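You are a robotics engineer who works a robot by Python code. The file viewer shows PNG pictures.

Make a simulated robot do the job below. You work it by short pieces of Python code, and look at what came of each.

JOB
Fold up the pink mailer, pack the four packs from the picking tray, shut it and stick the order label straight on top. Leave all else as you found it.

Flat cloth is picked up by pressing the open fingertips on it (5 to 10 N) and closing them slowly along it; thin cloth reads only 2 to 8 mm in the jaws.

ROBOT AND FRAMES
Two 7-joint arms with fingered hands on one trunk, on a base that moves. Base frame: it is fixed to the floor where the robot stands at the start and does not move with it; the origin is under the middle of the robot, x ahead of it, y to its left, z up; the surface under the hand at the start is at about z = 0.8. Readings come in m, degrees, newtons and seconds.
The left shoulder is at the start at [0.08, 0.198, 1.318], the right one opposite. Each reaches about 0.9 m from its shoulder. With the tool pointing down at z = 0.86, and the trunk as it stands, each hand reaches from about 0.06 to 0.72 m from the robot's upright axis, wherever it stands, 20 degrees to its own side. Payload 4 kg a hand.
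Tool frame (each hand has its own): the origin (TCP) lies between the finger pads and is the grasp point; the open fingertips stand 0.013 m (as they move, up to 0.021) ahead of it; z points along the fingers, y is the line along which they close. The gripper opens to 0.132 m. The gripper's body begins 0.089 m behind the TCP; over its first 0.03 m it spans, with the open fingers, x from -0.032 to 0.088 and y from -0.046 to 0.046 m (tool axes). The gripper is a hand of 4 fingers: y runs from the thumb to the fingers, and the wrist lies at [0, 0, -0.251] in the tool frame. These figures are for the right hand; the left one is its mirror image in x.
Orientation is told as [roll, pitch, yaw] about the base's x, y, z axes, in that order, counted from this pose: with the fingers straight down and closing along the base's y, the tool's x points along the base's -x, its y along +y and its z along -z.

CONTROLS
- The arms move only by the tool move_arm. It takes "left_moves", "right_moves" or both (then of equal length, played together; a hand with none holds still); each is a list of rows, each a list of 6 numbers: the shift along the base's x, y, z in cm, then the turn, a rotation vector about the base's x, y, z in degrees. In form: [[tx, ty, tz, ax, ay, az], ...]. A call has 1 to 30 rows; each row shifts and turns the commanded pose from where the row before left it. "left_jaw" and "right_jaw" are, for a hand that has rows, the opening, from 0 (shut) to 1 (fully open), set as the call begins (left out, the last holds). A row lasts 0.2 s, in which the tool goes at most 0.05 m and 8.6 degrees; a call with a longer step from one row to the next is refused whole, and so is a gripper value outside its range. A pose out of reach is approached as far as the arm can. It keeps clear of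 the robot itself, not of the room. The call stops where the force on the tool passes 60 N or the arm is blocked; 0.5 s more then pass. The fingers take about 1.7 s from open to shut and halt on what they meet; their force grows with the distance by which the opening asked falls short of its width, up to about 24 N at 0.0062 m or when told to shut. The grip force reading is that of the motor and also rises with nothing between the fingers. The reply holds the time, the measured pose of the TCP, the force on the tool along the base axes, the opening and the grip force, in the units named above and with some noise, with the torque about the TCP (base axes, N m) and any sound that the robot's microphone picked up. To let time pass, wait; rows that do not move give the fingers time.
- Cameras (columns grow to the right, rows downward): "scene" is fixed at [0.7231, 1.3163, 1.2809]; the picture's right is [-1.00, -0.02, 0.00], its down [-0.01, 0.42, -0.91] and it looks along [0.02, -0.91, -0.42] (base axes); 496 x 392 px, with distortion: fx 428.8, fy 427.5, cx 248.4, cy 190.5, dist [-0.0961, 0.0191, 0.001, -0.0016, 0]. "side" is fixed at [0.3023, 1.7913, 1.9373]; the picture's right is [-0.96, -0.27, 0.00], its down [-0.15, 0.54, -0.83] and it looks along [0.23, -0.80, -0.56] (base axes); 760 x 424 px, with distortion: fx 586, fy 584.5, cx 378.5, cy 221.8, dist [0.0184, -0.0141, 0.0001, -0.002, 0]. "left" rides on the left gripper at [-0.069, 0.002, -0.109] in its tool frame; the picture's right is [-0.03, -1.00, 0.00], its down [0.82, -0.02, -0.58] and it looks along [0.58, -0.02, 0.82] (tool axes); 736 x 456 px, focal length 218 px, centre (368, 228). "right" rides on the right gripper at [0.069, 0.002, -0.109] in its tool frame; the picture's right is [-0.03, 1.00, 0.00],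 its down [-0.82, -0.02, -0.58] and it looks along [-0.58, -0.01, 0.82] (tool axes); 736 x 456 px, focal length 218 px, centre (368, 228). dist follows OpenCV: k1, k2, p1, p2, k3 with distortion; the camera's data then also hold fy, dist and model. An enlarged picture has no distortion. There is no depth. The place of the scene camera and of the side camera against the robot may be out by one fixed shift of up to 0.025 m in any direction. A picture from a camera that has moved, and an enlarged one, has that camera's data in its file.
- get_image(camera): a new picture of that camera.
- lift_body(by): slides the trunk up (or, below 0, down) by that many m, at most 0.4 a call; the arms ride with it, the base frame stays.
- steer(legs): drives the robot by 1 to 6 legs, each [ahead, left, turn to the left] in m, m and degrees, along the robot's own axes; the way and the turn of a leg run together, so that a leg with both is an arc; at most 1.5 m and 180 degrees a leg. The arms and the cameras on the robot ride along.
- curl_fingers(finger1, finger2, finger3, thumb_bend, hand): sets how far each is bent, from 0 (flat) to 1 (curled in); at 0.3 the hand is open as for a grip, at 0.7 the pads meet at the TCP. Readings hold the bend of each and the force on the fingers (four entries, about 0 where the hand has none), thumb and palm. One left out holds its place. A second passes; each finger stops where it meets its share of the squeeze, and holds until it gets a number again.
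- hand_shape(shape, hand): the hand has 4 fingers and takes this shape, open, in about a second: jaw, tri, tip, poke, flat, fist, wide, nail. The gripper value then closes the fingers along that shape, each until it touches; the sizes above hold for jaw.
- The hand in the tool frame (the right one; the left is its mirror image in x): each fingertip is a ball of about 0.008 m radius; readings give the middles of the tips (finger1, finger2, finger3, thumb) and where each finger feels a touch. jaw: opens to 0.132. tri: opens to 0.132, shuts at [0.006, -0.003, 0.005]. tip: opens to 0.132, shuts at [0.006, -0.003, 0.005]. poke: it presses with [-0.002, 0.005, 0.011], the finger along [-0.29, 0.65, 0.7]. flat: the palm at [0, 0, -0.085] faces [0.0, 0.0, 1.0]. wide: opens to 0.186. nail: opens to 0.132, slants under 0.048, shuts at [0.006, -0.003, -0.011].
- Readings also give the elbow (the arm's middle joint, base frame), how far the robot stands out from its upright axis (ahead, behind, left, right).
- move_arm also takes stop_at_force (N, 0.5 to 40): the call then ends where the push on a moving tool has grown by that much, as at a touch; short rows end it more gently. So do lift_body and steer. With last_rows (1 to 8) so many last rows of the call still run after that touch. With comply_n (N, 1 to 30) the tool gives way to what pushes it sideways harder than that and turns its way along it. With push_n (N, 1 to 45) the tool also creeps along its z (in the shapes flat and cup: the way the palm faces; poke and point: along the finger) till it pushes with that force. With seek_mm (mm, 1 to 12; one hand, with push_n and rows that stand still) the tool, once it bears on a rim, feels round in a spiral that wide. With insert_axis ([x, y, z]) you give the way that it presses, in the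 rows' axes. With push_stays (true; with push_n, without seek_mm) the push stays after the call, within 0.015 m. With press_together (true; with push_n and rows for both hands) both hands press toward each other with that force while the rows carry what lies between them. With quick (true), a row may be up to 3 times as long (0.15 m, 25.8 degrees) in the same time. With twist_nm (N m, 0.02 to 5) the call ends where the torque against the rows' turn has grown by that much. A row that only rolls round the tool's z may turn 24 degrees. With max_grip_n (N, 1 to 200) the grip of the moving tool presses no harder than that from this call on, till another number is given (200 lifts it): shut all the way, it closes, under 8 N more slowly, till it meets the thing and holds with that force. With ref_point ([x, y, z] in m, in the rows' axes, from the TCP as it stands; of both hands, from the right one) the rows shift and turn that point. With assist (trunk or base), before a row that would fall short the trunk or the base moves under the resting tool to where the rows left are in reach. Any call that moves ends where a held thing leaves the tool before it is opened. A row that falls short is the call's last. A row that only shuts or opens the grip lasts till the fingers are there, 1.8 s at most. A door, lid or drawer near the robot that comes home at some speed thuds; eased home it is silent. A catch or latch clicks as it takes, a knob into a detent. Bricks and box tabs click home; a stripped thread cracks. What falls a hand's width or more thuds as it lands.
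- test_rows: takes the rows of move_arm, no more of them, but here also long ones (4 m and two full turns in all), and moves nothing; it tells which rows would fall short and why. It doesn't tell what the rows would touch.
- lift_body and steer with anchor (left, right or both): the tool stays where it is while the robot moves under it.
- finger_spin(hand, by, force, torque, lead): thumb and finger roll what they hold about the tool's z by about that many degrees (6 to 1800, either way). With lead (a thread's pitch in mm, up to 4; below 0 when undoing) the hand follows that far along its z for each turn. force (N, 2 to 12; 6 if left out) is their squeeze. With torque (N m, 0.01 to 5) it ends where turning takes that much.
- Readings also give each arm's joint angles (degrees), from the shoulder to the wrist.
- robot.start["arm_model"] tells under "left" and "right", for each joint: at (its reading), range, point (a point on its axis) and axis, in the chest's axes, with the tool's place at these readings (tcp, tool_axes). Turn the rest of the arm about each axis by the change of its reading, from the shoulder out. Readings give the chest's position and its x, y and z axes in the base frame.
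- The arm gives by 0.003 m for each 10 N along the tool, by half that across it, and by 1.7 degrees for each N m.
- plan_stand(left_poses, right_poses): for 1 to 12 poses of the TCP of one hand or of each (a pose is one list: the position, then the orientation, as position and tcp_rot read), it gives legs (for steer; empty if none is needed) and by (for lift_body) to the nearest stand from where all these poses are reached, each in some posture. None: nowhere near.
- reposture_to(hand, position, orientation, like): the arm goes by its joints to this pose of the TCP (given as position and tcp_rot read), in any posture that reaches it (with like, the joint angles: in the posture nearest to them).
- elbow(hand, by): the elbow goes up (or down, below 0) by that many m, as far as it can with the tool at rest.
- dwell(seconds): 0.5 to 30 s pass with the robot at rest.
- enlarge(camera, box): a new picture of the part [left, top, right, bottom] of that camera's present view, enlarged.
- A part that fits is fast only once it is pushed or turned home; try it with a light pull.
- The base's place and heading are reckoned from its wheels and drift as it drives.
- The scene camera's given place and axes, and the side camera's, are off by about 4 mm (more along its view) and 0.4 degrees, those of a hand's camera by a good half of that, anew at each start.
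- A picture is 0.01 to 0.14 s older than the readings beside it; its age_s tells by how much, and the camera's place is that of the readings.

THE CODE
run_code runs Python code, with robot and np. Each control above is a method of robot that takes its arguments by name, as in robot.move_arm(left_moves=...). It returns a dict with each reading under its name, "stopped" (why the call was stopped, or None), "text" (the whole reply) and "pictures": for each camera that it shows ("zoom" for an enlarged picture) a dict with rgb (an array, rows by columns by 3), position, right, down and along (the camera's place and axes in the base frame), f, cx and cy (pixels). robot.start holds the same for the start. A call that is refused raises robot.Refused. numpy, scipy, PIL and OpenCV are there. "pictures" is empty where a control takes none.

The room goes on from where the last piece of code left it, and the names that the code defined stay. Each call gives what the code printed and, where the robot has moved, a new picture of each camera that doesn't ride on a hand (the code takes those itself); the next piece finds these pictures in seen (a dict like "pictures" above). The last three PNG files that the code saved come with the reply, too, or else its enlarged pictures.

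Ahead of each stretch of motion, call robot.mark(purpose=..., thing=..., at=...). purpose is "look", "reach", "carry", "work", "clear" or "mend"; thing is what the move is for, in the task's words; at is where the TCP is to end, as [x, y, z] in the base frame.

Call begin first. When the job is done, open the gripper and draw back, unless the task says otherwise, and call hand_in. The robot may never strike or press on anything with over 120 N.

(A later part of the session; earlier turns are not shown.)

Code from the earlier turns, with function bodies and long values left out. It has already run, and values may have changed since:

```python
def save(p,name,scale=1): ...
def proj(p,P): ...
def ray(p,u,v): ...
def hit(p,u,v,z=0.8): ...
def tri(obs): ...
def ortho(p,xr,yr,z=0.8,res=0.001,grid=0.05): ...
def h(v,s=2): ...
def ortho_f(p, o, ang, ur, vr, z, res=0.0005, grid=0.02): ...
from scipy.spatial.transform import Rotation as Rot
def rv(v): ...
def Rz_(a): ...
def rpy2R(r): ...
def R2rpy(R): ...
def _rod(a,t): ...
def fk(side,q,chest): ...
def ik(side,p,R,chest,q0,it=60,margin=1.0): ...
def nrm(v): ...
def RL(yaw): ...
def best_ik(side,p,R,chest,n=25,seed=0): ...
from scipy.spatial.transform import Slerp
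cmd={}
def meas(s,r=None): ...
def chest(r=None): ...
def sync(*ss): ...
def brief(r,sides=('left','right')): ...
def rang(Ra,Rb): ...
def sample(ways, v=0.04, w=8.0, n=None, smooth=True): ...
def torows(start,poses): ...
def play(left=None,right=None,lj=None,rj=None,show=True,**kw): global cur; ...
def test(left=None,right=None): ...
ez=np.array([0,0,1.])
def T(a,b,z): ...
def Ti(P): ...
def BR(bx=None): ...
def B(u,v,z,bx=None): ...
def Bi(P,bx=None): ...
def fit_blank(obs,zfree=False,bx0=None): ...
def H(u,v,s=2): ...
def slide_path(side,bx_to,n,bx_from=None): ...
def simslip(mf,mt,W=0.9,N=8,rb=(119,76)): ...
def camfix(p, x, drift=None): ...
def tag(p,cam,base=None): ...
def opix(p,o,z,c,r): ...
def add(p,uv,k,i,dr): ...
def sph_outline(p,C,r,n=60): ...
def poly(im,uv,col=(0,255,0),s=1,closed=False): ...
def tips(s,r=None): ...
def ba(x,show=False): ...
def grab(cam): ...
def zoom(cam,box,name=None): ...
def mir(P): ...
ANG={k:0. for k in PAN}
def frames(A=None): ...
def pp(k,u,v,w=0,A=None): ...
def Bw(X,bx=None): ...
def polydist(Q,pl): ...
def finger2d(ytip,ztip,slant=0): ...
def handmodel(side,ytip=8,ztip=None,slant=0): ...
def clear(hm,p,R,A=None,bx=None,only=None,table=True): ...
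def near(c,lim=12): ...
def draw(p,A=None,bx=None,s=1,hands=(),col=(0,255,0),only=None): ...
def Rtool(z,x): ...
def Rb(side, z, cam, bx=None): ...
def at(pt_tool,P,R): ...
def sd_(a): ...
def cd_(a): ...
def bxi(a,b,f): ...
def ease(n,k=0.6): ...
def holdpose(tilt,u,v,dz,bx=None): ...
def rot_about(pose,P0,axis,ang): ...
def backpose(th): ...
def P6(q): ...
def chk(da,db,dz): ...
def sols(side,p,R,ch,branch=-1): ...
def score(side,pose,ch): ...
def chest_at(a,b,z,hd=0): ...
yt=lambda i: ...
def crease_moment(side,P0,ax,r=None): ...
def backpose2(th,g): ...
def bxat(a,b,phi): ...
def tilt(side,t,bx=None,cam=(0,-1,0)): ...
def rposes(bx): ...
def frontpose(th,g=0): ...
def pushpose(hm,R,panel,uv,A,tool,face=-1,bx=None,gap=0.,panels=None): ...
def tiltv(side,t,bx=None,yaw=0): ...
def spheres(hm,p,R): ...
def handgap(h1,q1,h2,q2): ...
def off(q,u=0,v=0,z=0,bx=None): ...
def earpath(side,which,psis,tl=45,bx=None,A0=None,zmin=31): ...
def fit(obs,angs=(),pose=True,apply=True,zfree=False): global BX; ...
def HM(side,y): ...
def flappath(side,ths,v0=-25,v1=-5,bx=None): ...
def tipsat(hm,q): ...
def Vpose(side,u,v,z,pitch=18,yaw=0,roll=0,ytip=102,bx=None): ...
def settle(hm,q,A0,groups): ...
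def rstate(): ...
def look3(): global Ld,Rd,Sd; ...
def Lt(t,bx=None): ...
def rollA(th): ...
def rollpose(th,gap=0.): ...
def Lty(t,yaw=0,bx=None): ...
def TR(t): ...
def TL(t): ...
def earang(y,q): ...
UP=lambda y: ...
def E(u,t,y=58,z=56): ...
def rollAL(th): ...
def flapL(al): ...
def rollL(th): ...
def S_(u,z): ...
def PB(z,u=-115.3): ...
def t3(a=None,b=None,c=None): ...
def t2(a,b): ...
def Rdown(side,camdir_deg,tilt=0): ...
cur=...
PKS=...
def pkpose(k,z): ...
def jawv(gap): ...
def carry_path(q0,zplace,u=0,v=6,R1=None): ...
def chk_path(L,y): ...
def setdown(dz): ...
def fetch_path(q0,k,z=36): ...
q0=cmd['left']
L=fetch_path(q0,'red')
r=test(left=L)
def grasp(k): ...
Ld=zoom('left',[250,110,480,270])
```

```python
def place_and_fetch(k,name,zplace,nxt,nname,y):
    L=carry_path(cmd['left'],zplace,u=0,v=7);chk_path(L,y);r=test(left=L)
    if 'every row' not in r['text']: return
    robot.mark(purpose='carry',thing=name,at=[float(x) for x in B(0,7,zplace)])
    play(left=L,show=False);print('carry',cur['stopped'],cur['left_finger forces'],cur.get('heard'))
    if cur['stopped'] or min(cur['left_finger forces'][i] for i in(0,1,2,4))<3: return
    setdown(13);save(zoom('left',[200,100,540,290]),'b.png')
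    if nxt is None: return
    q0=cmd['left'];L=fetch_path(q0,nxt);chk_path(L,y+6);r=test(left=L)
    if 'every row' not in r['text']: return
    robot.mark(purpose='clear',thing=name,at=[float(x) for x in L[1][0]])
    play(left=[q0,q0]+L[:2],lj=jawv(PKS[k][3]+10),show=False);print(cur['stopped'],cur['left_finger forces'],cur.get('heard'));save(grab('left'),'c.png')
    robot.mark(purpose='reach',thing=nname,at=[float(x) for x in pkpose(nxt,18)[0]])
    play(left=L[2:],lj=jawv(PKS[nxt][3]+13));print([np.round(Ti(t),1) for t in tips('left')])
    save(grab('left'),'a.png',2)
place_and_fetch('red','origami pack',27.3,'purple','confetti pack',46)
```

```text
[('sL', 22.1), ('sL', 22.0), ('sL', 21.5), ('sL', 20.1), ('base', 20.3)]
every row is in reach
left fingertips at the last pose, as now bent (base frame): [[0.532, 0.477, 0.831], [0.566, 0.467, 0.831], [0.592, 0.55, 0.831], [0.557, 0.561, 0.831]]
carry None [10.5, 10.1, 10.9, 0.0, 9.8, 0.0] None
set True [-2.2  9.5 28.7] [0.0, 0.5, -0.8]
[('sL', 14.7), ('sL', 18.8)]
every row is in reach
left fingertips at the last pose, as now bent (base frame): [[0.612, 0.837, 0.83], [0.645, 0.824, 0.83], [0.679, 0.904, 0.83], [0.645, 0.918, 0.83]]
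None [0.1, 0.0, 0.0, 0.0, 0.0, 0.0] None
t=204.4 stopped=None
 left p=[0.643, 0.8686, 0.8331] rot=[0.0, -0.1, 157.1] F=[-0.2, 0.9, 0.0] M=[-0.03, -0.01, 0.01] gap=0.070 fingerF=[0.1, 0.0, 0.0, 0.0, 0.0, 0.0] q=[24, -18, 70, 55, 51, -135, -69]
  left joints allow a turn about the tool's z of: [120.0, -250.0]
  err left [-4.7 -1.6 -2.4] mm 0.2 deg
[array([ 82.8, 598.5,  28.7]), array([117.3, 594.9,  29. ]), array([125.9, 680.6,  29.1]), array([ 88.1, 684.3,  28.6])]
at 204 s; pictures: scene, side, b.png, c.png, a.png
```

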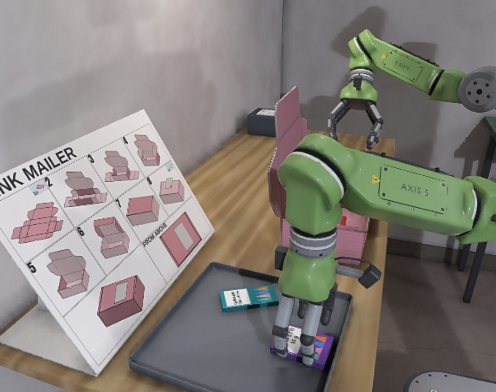

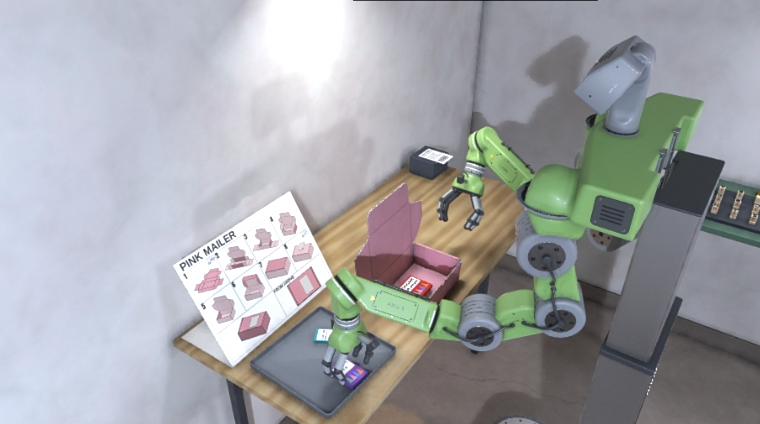

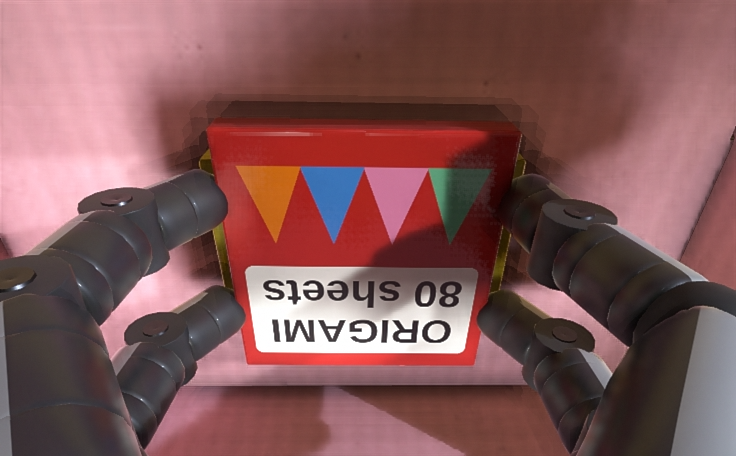

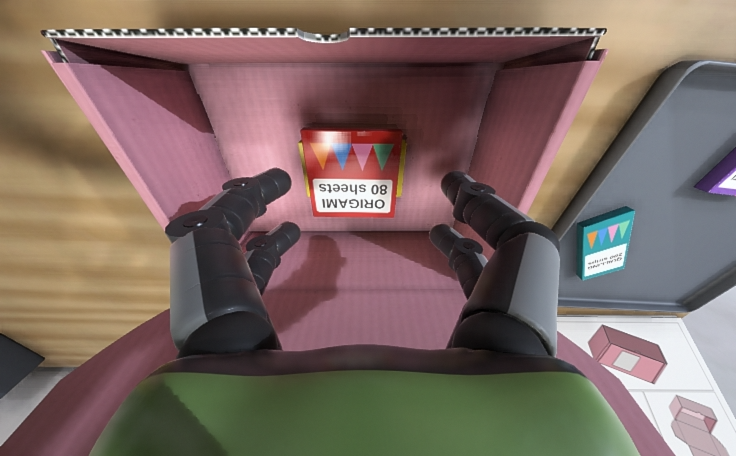

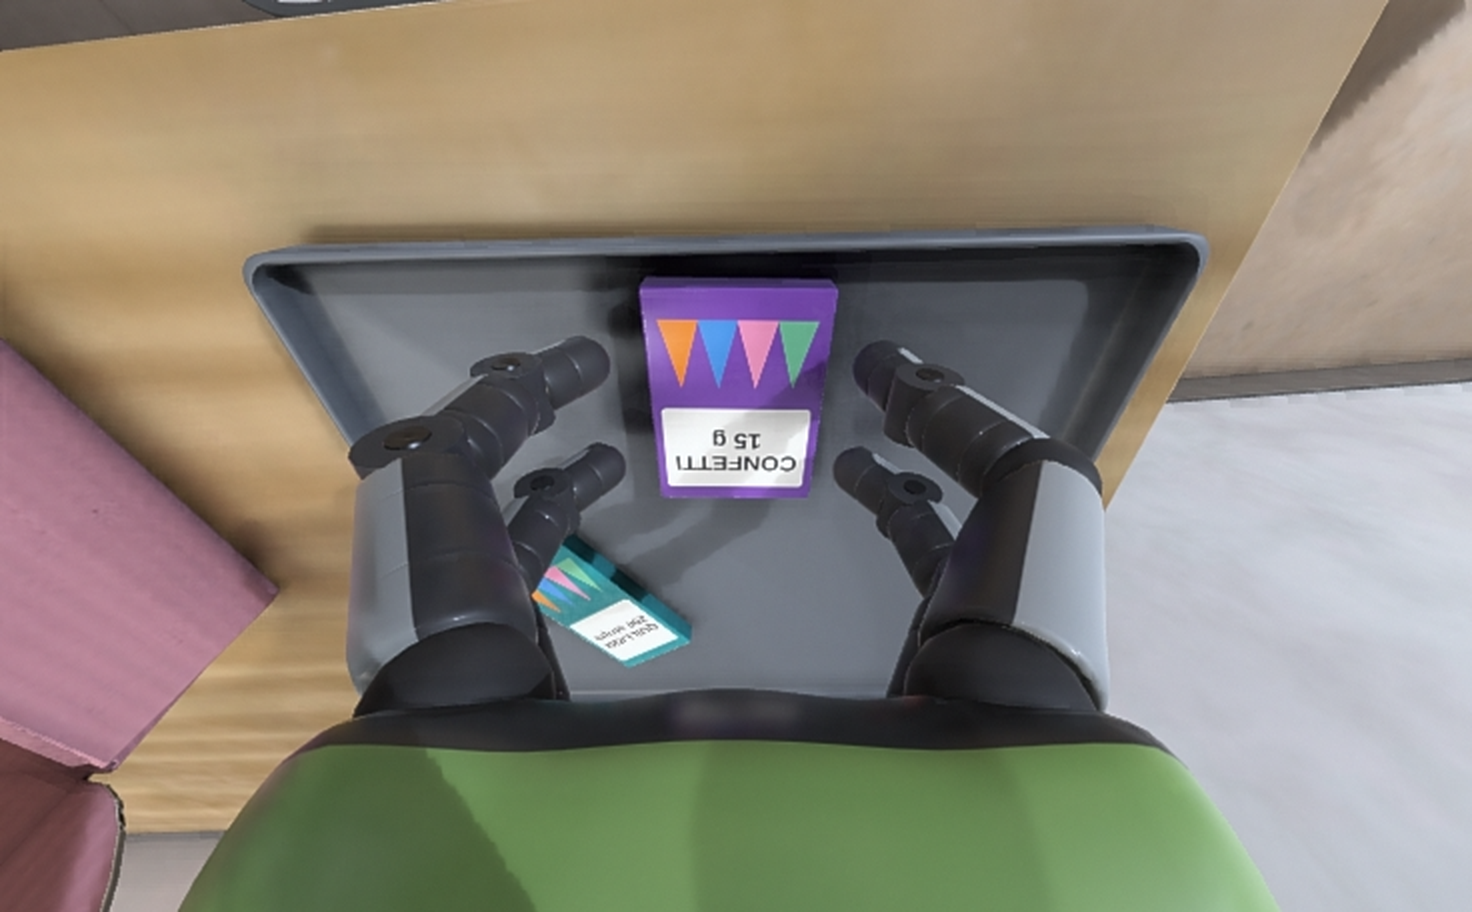

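```python
def grasp(k):
    sync('left');q0=cmd['left'];z=Ti(q0[0])[2];tg=pkpose(k,z)
    ds=[z-24,z-20.5,z-17.5,z-14.5]
    play(left=[(tg[0]-ez*d/1000,q0[1]) for d in ds],stop_at_force=2.5,show=False);print('touch',cur['stopped'] is not None,np.round(Ti(meas('left')[0]),1),cur['left_wrist_force'],cur['left_finger forces'])
    q0=cmd['left'];q1=(q0[0]-ez*0.0008,q0[1])
    play(left=[q1]*5,lj=jawv(PKS[k][3]-20),max_grip_n=14,show=False);print(cur['left_finger_gap'],cur['left_finger forces'],cur['left_touch'],[np.round(Ti(t),1) for t in tips('left')])
    return min(cur['left_finger forces'][i] for i in(0,1,2,4))>6 and abs(cur['left_finger_gap']*1000-PKS[k][3]+5)<4 and Ti(meas('left')[0])[2]<20.5
if grasp('purple'): place_and_fetch('purple','confetti pack',36.8,'teal','quilling pack',36)
```

```text
touch True [108.8 644.5  18.9] [0.2, 0.7, -0.1] [0.0, 0.1, 0.0, 0.1, 0.0, 0.1]
0.0523 [13.0, 12.0, 11.6, 0.1, 11.7, 0.0] [[-0.0186, 0.0298, 0.0055], [0.0183, 0.0292, 0.0052], [0.0182, -0.0276, 0.0045], [-0.0185, -0.0282, 0.0049]] [array([ 87.7, 612. ,  12.2]), array([123.8, 608.7,  12.9]), array([129.6, 675.1,  13.8]), array([ 92.5, 678.9,  13.2])]
[('sL', 20.4), ('sL', 24.1), ('sL', 16.9)]
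every row is in reach
left fingertips at the last pose, as now bent (base frame): [[0.534, 0.484, 0.841], [0.569, 0.474, 0.841], [0.588, 0.538, 0.841], [0.553, 0.549, 0.841]]
carry None [11.8, 11.5, 11.5, 0.0, 11.5, 0.1] None
set True [ 1.3  5.8 38.2] [0.1, -0.2, 0.9]
[('sL', 20.0), ('sL', 23.0), ('sL', 16.7), ('dL', 24.7)]
every row is in reach
left fingertips at the last pose, as now bent (base frame): [[0.722, 0.725, 0.832], [0.757, 0.733, 0.832], [0.741, 0.799, 0.832], [0.705, 0.79, 0.832]]
None [0.0, 0.1, 0.0, 0.0, 0.0, 0.0] None
t=218.6 stopped=None
 left p=[0.7294, 0.761, 0.8389] rot=[0.1, 0.1, -166.5] F=[0.1, 0.7, 0.4] M=[0.0, 0.02, 0.0] gap=0.057 fingerF=[0.0, 0.1, 0.0, 0.0, 0.1, 0.1] q=[11, 4, 65, 29, 42, -122, -28]
  left joints allow a turn about the tool's z of: [160.0, -200.0]
  err left [-0.8 -1.   3.4] mm 0.5 deg
[array([221.2, 522.9,  33.1]), array([252.1, 539.6,  34.4]), array([215.3, 602.5,  34. ]), array([182.8, 584.7,  32.5])]
at 219 s; pictures: scene, side, b.png, c.png, a.png
```

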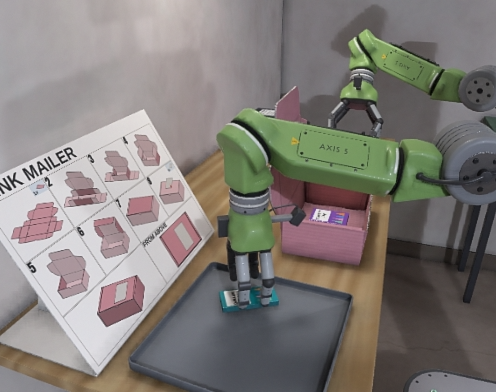

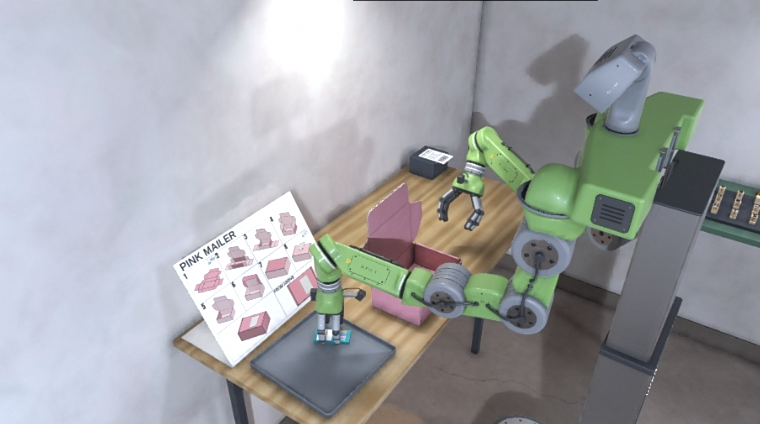

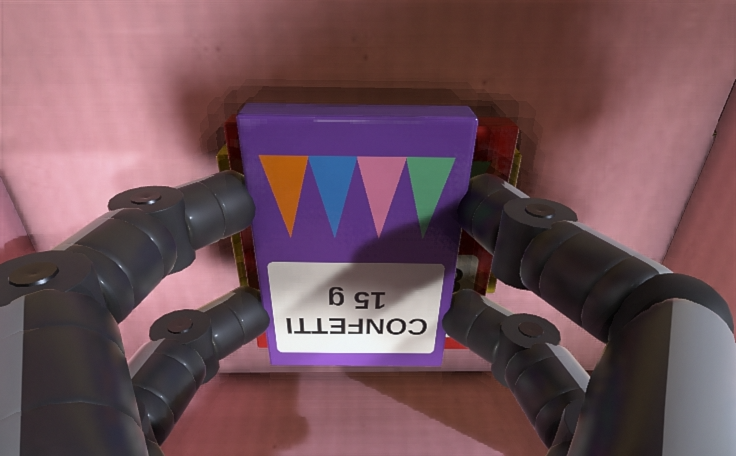

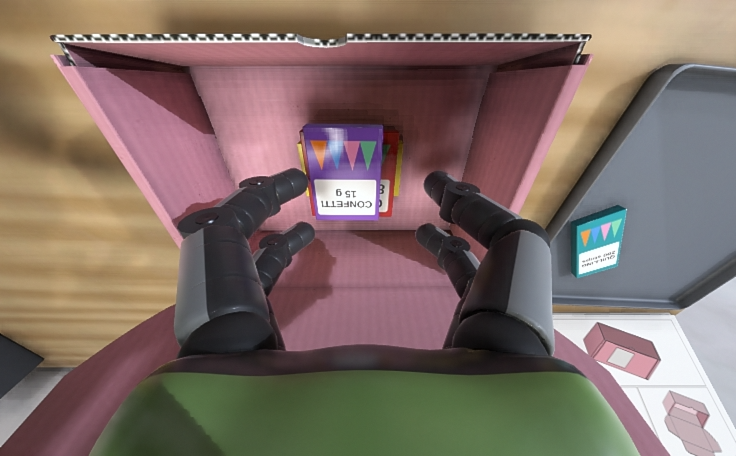

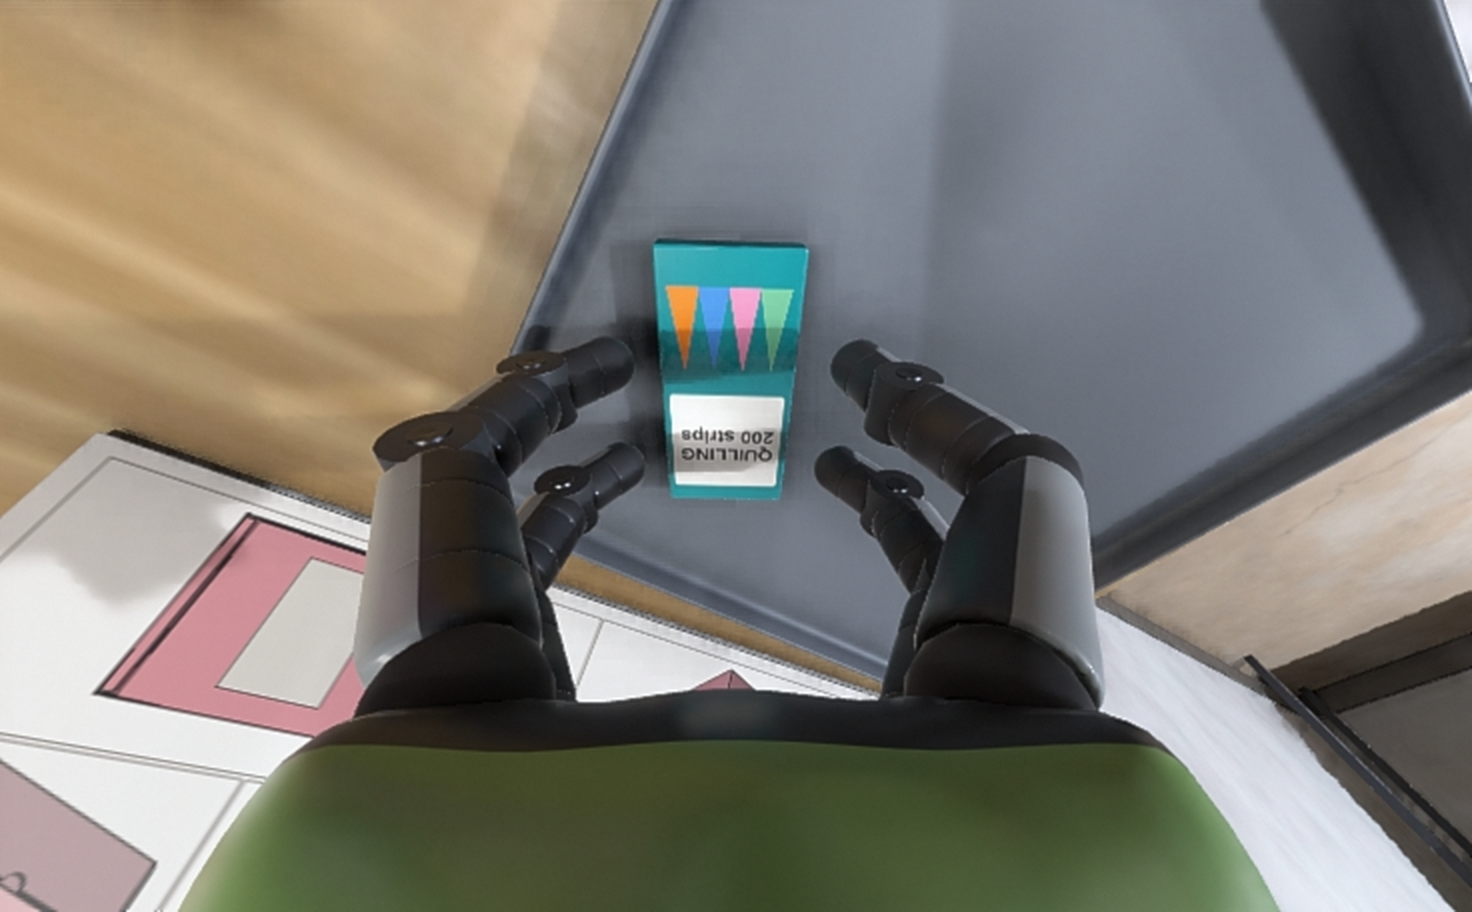

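```python
if grasp('teal'): place_and_fetch('teal','quilling pack',48.3,None,None,30)
Ld=grab('left');save(draw(Ld,s=2,only=['base','iL','iR','front']),'a.png')
S2=zoom('side',[330,170,520,350]);save(draw(S2,s=2,only=['oL','front','lid','dL','tuck','dR','iR'],hands=('left',)),'c.png')
```

```text
touch True [219.2 563.9  20. ] [0.3, 0.1, 0.6] [0.0, 0.4, 0.0, 0.0, 0.0, 0.0]
0.0408 [11.7, 11.4, 10.9, 0.0, 12.4, 0.0] [[-0.0176, 0.0221, 0.0043], [0.0179, 0.0221, 0.0043], [0.0184, -0.0226, 0.0041], [-0.0188, -0.0219, 0.0047]] [array([217.2, 531.8,  14.7]), array([248.6, 552. ,  15.1]), array([220.6, 598.6,  15.1]), array([189.7, 578.2,  14.2])]
[('sL', 16.3), ('sL', 17.5), ('sL', 24.8)]
every row is in reach
left fingertips at the last pose, as now bent (base frame): [[0.537, 0.492, 0.852], [0.572, 0.482, 0.852], [0.589, 0.535, 0.853], [0.553, 0.545, 0.852]]
carry None [11.7, 11.4, 10.9, 0.0, 12.4, 0.1] None
set True [-0.1  6.9 50.3] [-1.1, 0.2, -0.2]
at 227 s; pictures: scene, side, b.png, a.png, c.png
```

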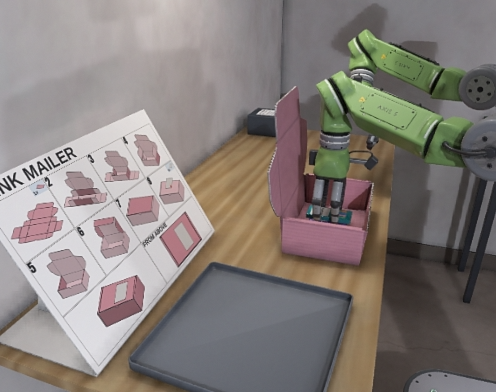

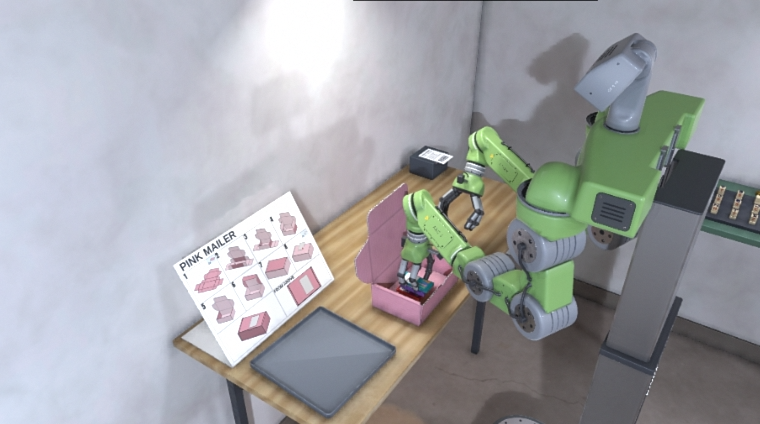

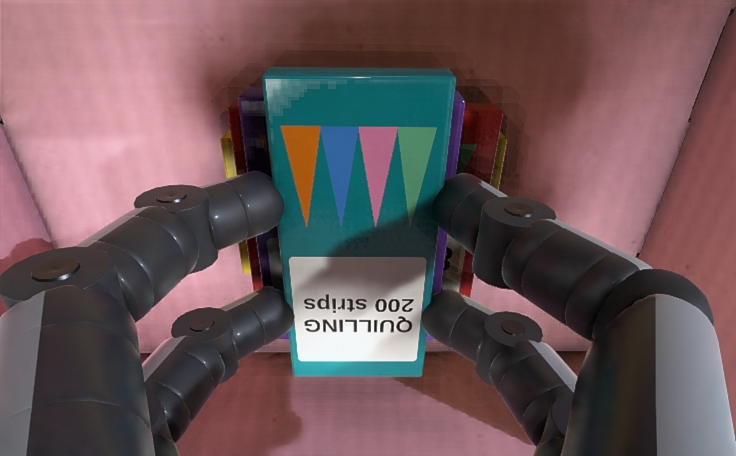

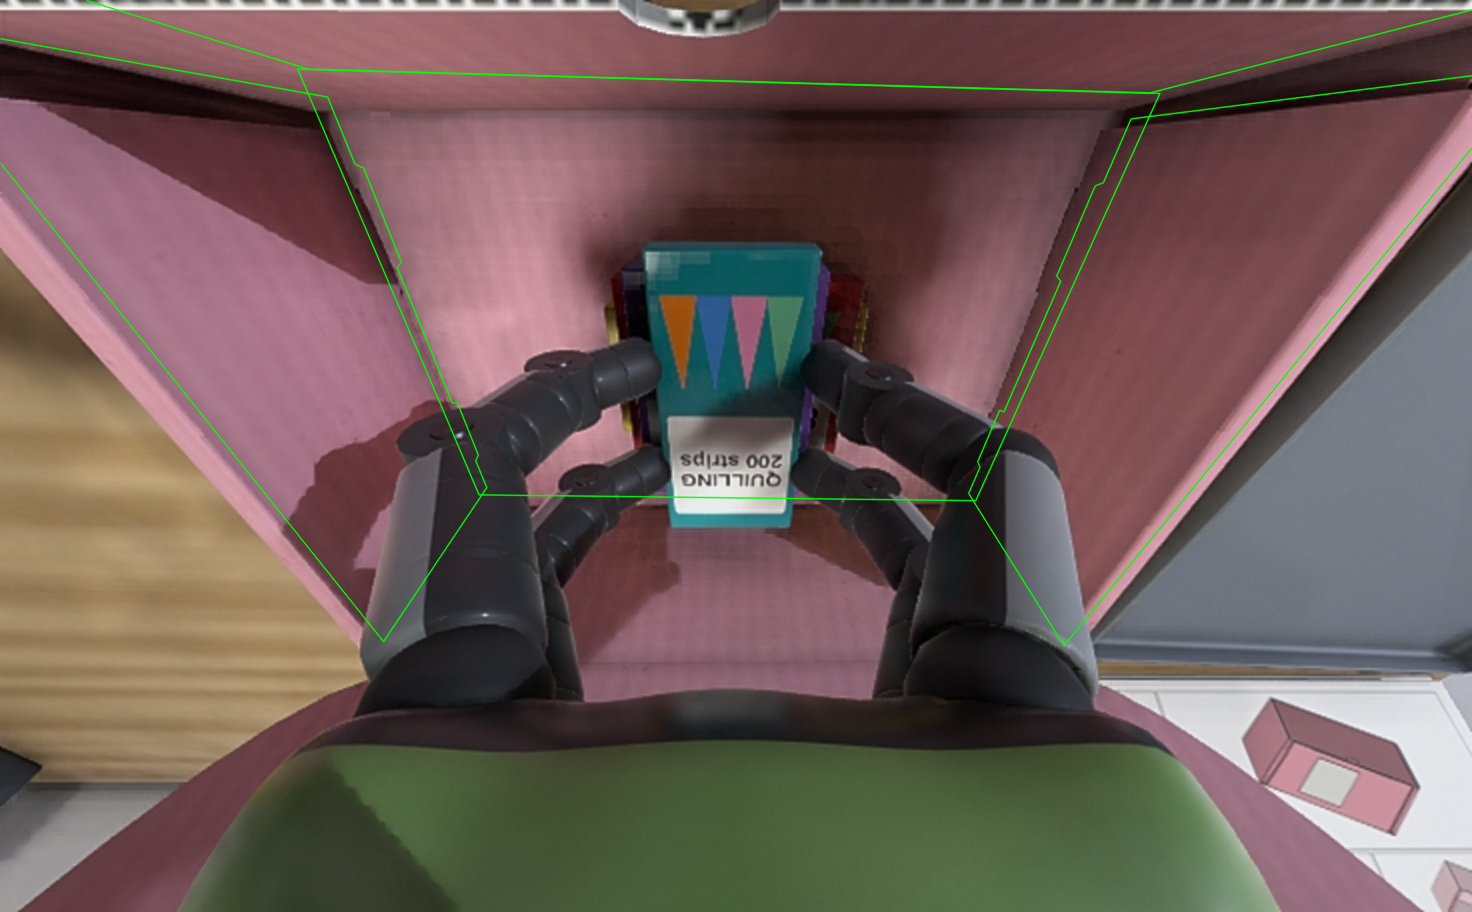

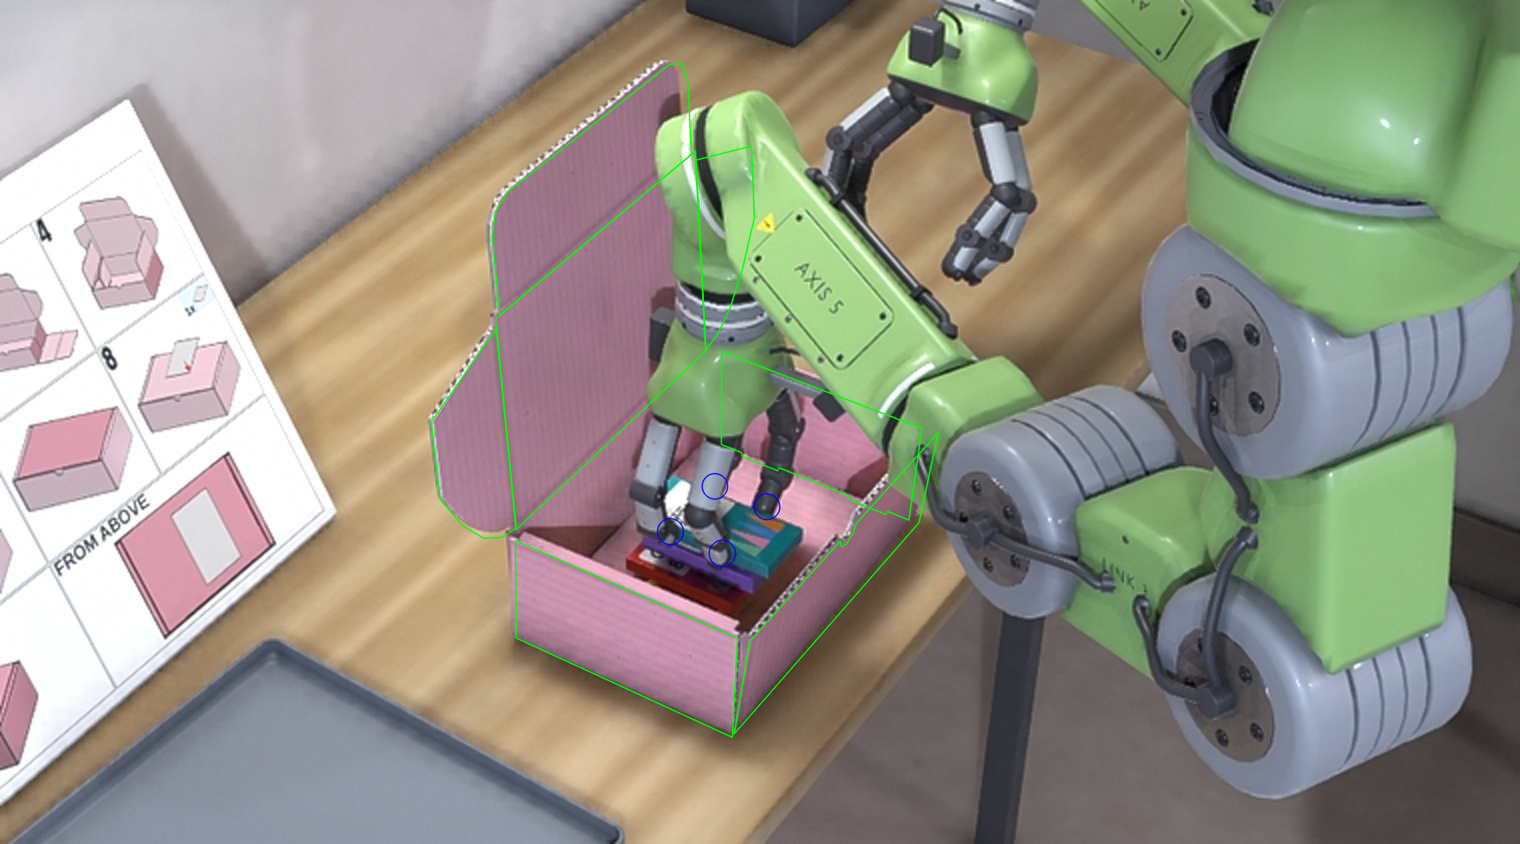

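```python
S1=zoom('scene',[255,80,385,270]);save(S1,'a.png',3)
S2=zoom('side',[345,175,475,330]);save(S2,'b.png',2)
Rd=grab('right');save(draw(Rd,s=2,only=['oR','front','back','dR','lid']),'c.png')
```

```text
at 227 s; pictures: a.png, b.png, c.png
```

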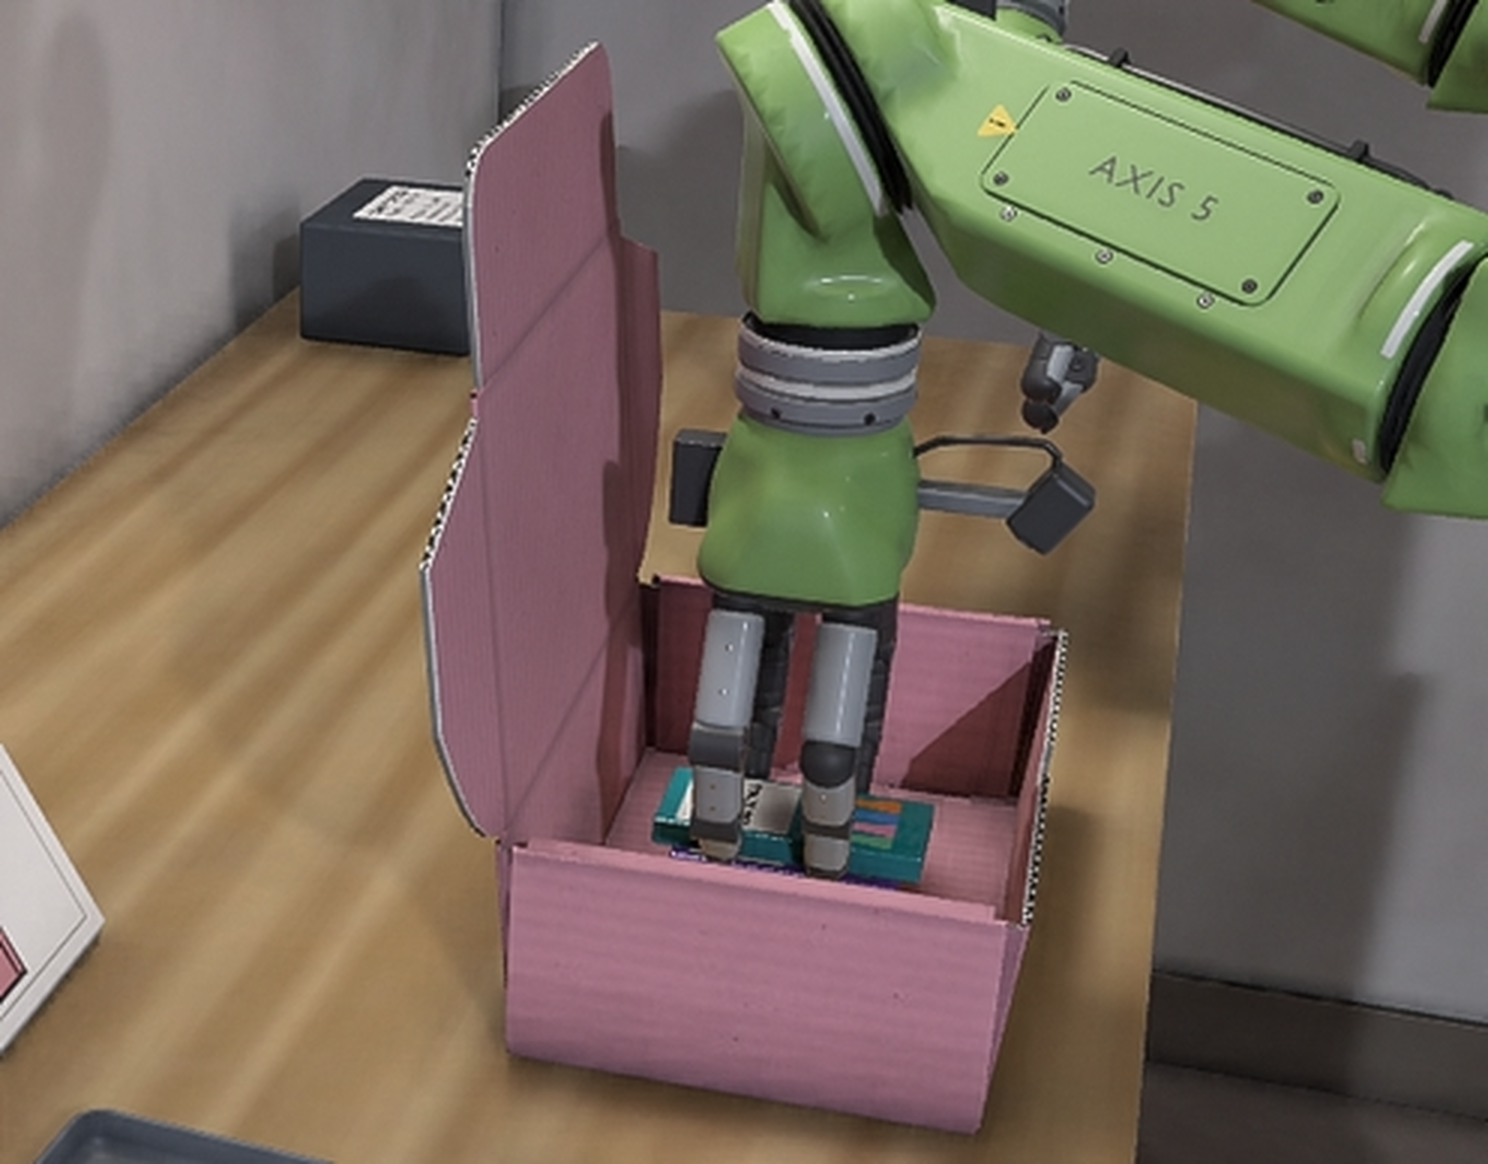

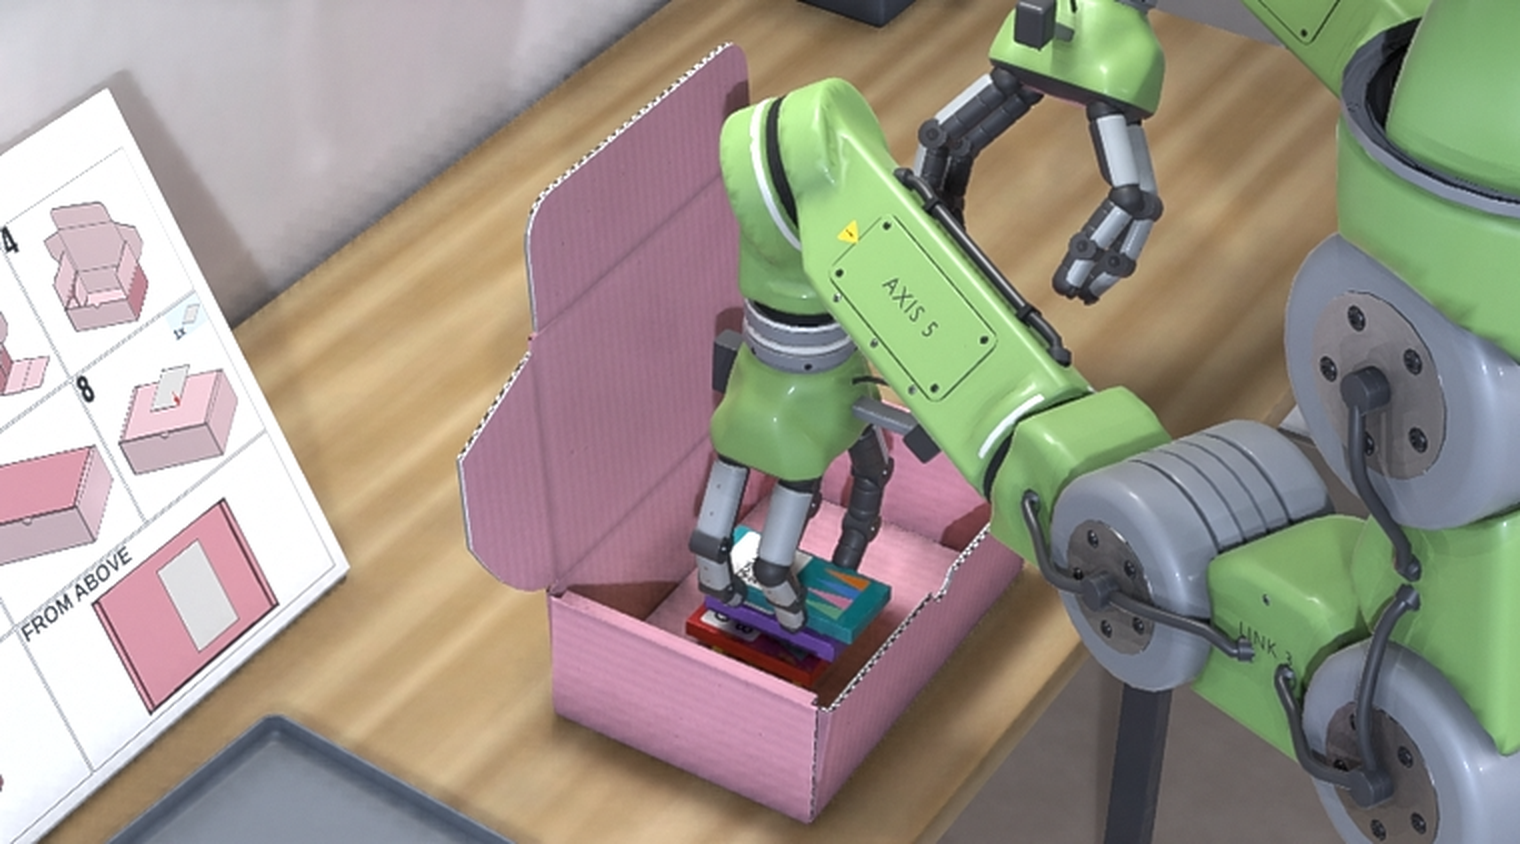

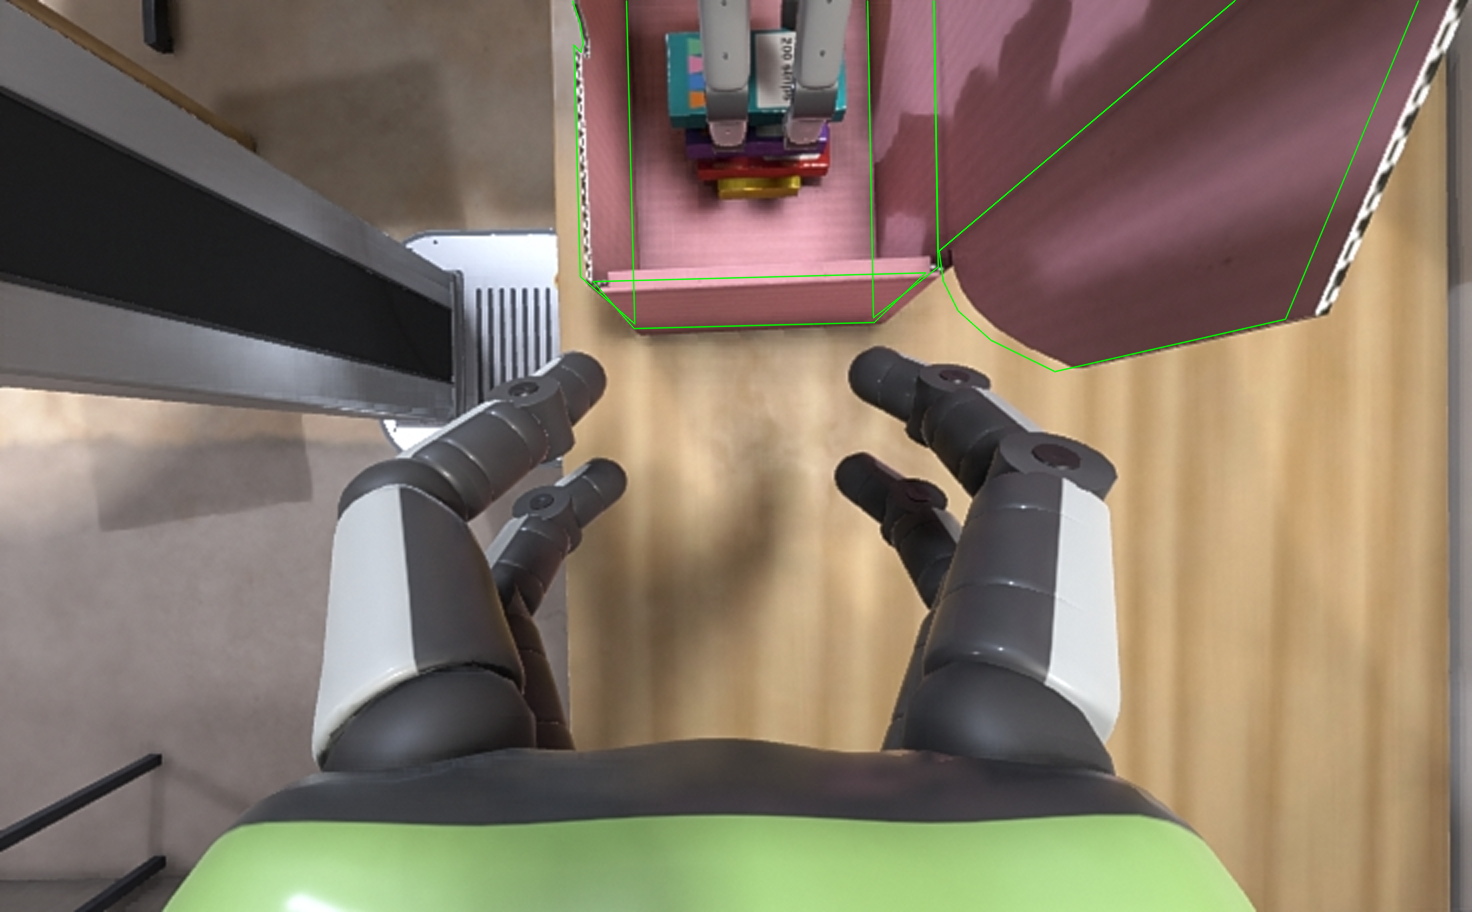

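```python
obs=[(S1,H(507,1050,3),'oL',(-121,77.2,-1.5)),(S1,H(978,1130,3),'oL',(-121,-77.2,-1.5)),(S1,H(513,846,3),'oL',(-197.5,77.2,0)),(S1,H(1006,922,3),'oL',(-197.5,-77.2,0)),(S1,H(1026,924,3),'front',(-117,-153,0)),(S1,H(1063,630,3),'front',(117,-153,0)),
(S1,H(426,566,3),'dL',(-177.5,273.3,0)),(S1,H(656,252,3),'dR',(177.5,273.3,1.5)),(S1,H(592,42,3),'tuck',(86,376,0)),
(S2,H(461,457),'dL',(-177.5,273.3,0)),(S2,H(820,712),'front',(-117,-153,0)),(S2,H(810,822),'oL',(-121,-77.2,-1.5)),(S2,H(727,44),'tuck',(86,376,0)),(S2,H(534,335),'tuck',(-105.5,303.5,0)),
(Rd,H(591,283),'front',(117,-153,0)),(Rd,H(1321,314),'dR',(177.5,273.3,0)),(Rd,H(1076,367),'dR',(177.5,219,1)),(Rd,H(640,333),'oR',(121,-77.2,-1.5)),(Rd,H(878,326),'oR',(121,77.2,-1.5)),(Rd,H(947,262),'back',(117,153,0))]
ANG.update(lid=0,tuck=0,dL=0,dR=0)
fit(obs,angs=('front','back','lid'))
print(np.round(pp('lid',0,153),1),np.round(pp('lid',0,303.5),1),np.round(pp('tuck',0,376),1))
def lidR(A=None): return frames(A)['lid'][0]
hS=HM('right',9.5)
def tuckpose(psi,uu=84,w=42,du=0,tl=0):
    A=dict(tuck=psi);Rk,t=frames(A)['tuck'];P=Bw(Rk@np.array([uu+du,303.5+w,0])+t)
    z=Rk@np.array([-cd_(tl),-sd_(tl),0]);c=Rk@np.array([-sd_(tl),cd_(tl),0])
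    return at([0,0,5],P,Rb('right',z,c))
for tl in(0,10):
  for psi in(0,50,90,100,105,110):
    q=tuckpose(psi,tl=tl,w=43);c=clear(hS,*q,dict(tuck=psi));c.pop('tuck');print(tl,psi,near(c,15),score('right',q,chest()))
```

```text
box [127.9 273. ] phi -1.0 moved [2.  2.9] 1.0 deg  {'front': 85.5, 'back': 85.0, 'lid': -1.0} res [ 0.7  0.2 -0.2  0.7  1.6  1.1 -0.3  0.5 -0.9  0.3  0.2  0.9 -0.9  1.6
  1.7  0.1  1.2 -0.8 -1.9  2.1  4.5 -0.1 -0.3  1.3 -1.7 -0.3 -0.   0.8
  0.6  0.1  0.4  1.1 -1.2  1.6  0.5  1.3  2.8 -0.8  0.3  2.6]
[ 0.  83.1 77.7] [  0.   98.8 227.4] [  0.  106.3 299.5]
0 0 {} 21
0 50 {} 20
0 90 {'dR': (8.6, 'palm'), 'lid': (13.9, 'f3m')} 20
0 100 {'dR': (3.1, 'palm'), 'lid': (9.1, 'f3m')} 21
0 105 {'dR': (0.7, 'palm'), 'lid': (6.5, 'f3m')} 21
0 110 {'dR': (-2.0, 'f3p'), 'lid': (3.7, 'f3m')} 21
10 0 {} 24
10 50 {} 31
10 90 {} 30
10 100 {'lid': (13.7, 'f3T'), 'dR': (13.9, 'f3p')} 29
10 105 {'dR': (9.9, 'f3p'), 'lid': (11.5, 'f3m')} 29
10 110 {'dR': (5.8, 'f3p'), 'lid': (8.9, 'f3m')} 28
at 227 s; pictures: none, as the robot has not moved
```

```python
RLh=Rb('left',[0,sd_(6),-cd_(6)],[0,-1,0])
def LH(u,v,z): return at([0,0,5],B(u,v,z),RLh)
sync('left');q0=cmd['left'];gL=LH(-117,-28,48)
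Lw=[q0,q0]+sample([q0,(*off(q0,z=20),.02),(B(-22,-2,98),Lt(0),.04),(*LH(-85,-20,102),.045),(*LH(-115,-28,84),.03),(*gL,.025)],v=.04)
h35L=HM('left',36)
print([min(v[0] for v in clear(h35L,*q).values()) for q in Lw])
sync('right');r0=cmd['right'];hR28=HM('right',28);hR42=HM('right',42)
tp=tuckpose(0,tl=12,w=43);pre=tuckpose(0,tl=12,w=45,du=48)
sl=Slerp([0,1],Rot.from_matrix([r0[1],tp[1]]))
Rw=sample([r0,(B(185,15,240),sl(.55).as_matrix()),(B(160,80,280),sl(.9).as_matrix()),pre,(*tp,.025)],v=.042,w=8)
print([near(clear(hR42 if i<3 else hR28,*q),22) for i,q in enumerate(Rw)],len(Lw),len(Rw))
tw=[tuckpose(p,tl=12,w=43) for p in np.linspace(0,108,15)[1:]]
print([near(clear(HM('left',12),*gL,dict(tuck=p),only=['tuck','lid','dL']),40) for p in(60,90,108)],min(handgap(HM('left',12),gL,hS,q)[0] for q in tw))
test(left=Lw,right=Rw);test(right=Rw[::2]+[tp]+tw)
```

```text
[34.2, 34.2, 42.1, 44.5, 12.5, 16.5, 22.5, 21.8]
[{}, {}, {}, {}, {}, {}, {'tuck': (15.2, 'thT')}, {'tuck': (18.5, 'f1T')}] 8 8
[{}, {}, {'tuck': (35.1, 'plug')}] 155
right hand would fall short: row 1, 2 (row 1: joint 3, 6 at its end (1 is at the shoulder); short by 0.005 m and 1.0 degrees; another posture of the arm reaches the last pose; with assist the robot looks for a place from which the rows are in reach)
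left fingertips at the last pose, as now bent (base frame): [[0.539, 0.611, 0.847], [0.574, 0.602, 0.851], [0.589, 0.654, 0.851], [0.554, 0.664, 0.846]]
right fingertips at the last pose, as now bent (base frame): [[0.676, 0.395, 1.084], [0.671, 0.389, 1.048], [0.589, 0.413, 1.057], [0.596, 0.419, 1.093]]
right hand would fall short: row 1, 2 (row 1: joint 3, 6 at its end (1 is at the shoulder); short by 0.005 m and 1.0 degrees; another posture of the arm reaches the last pose; with assist the robot looks for a place from which the rows are in reach)
right fingertips at the last pose, as now bent (base frame): [[0.565, 0.427, 1.056], [0.596, 0.411, 1.063], [0.613, 0.406, 0.98], [0.581, 0.423, 0.974]]
at 227 s; pictures: scene, side
```

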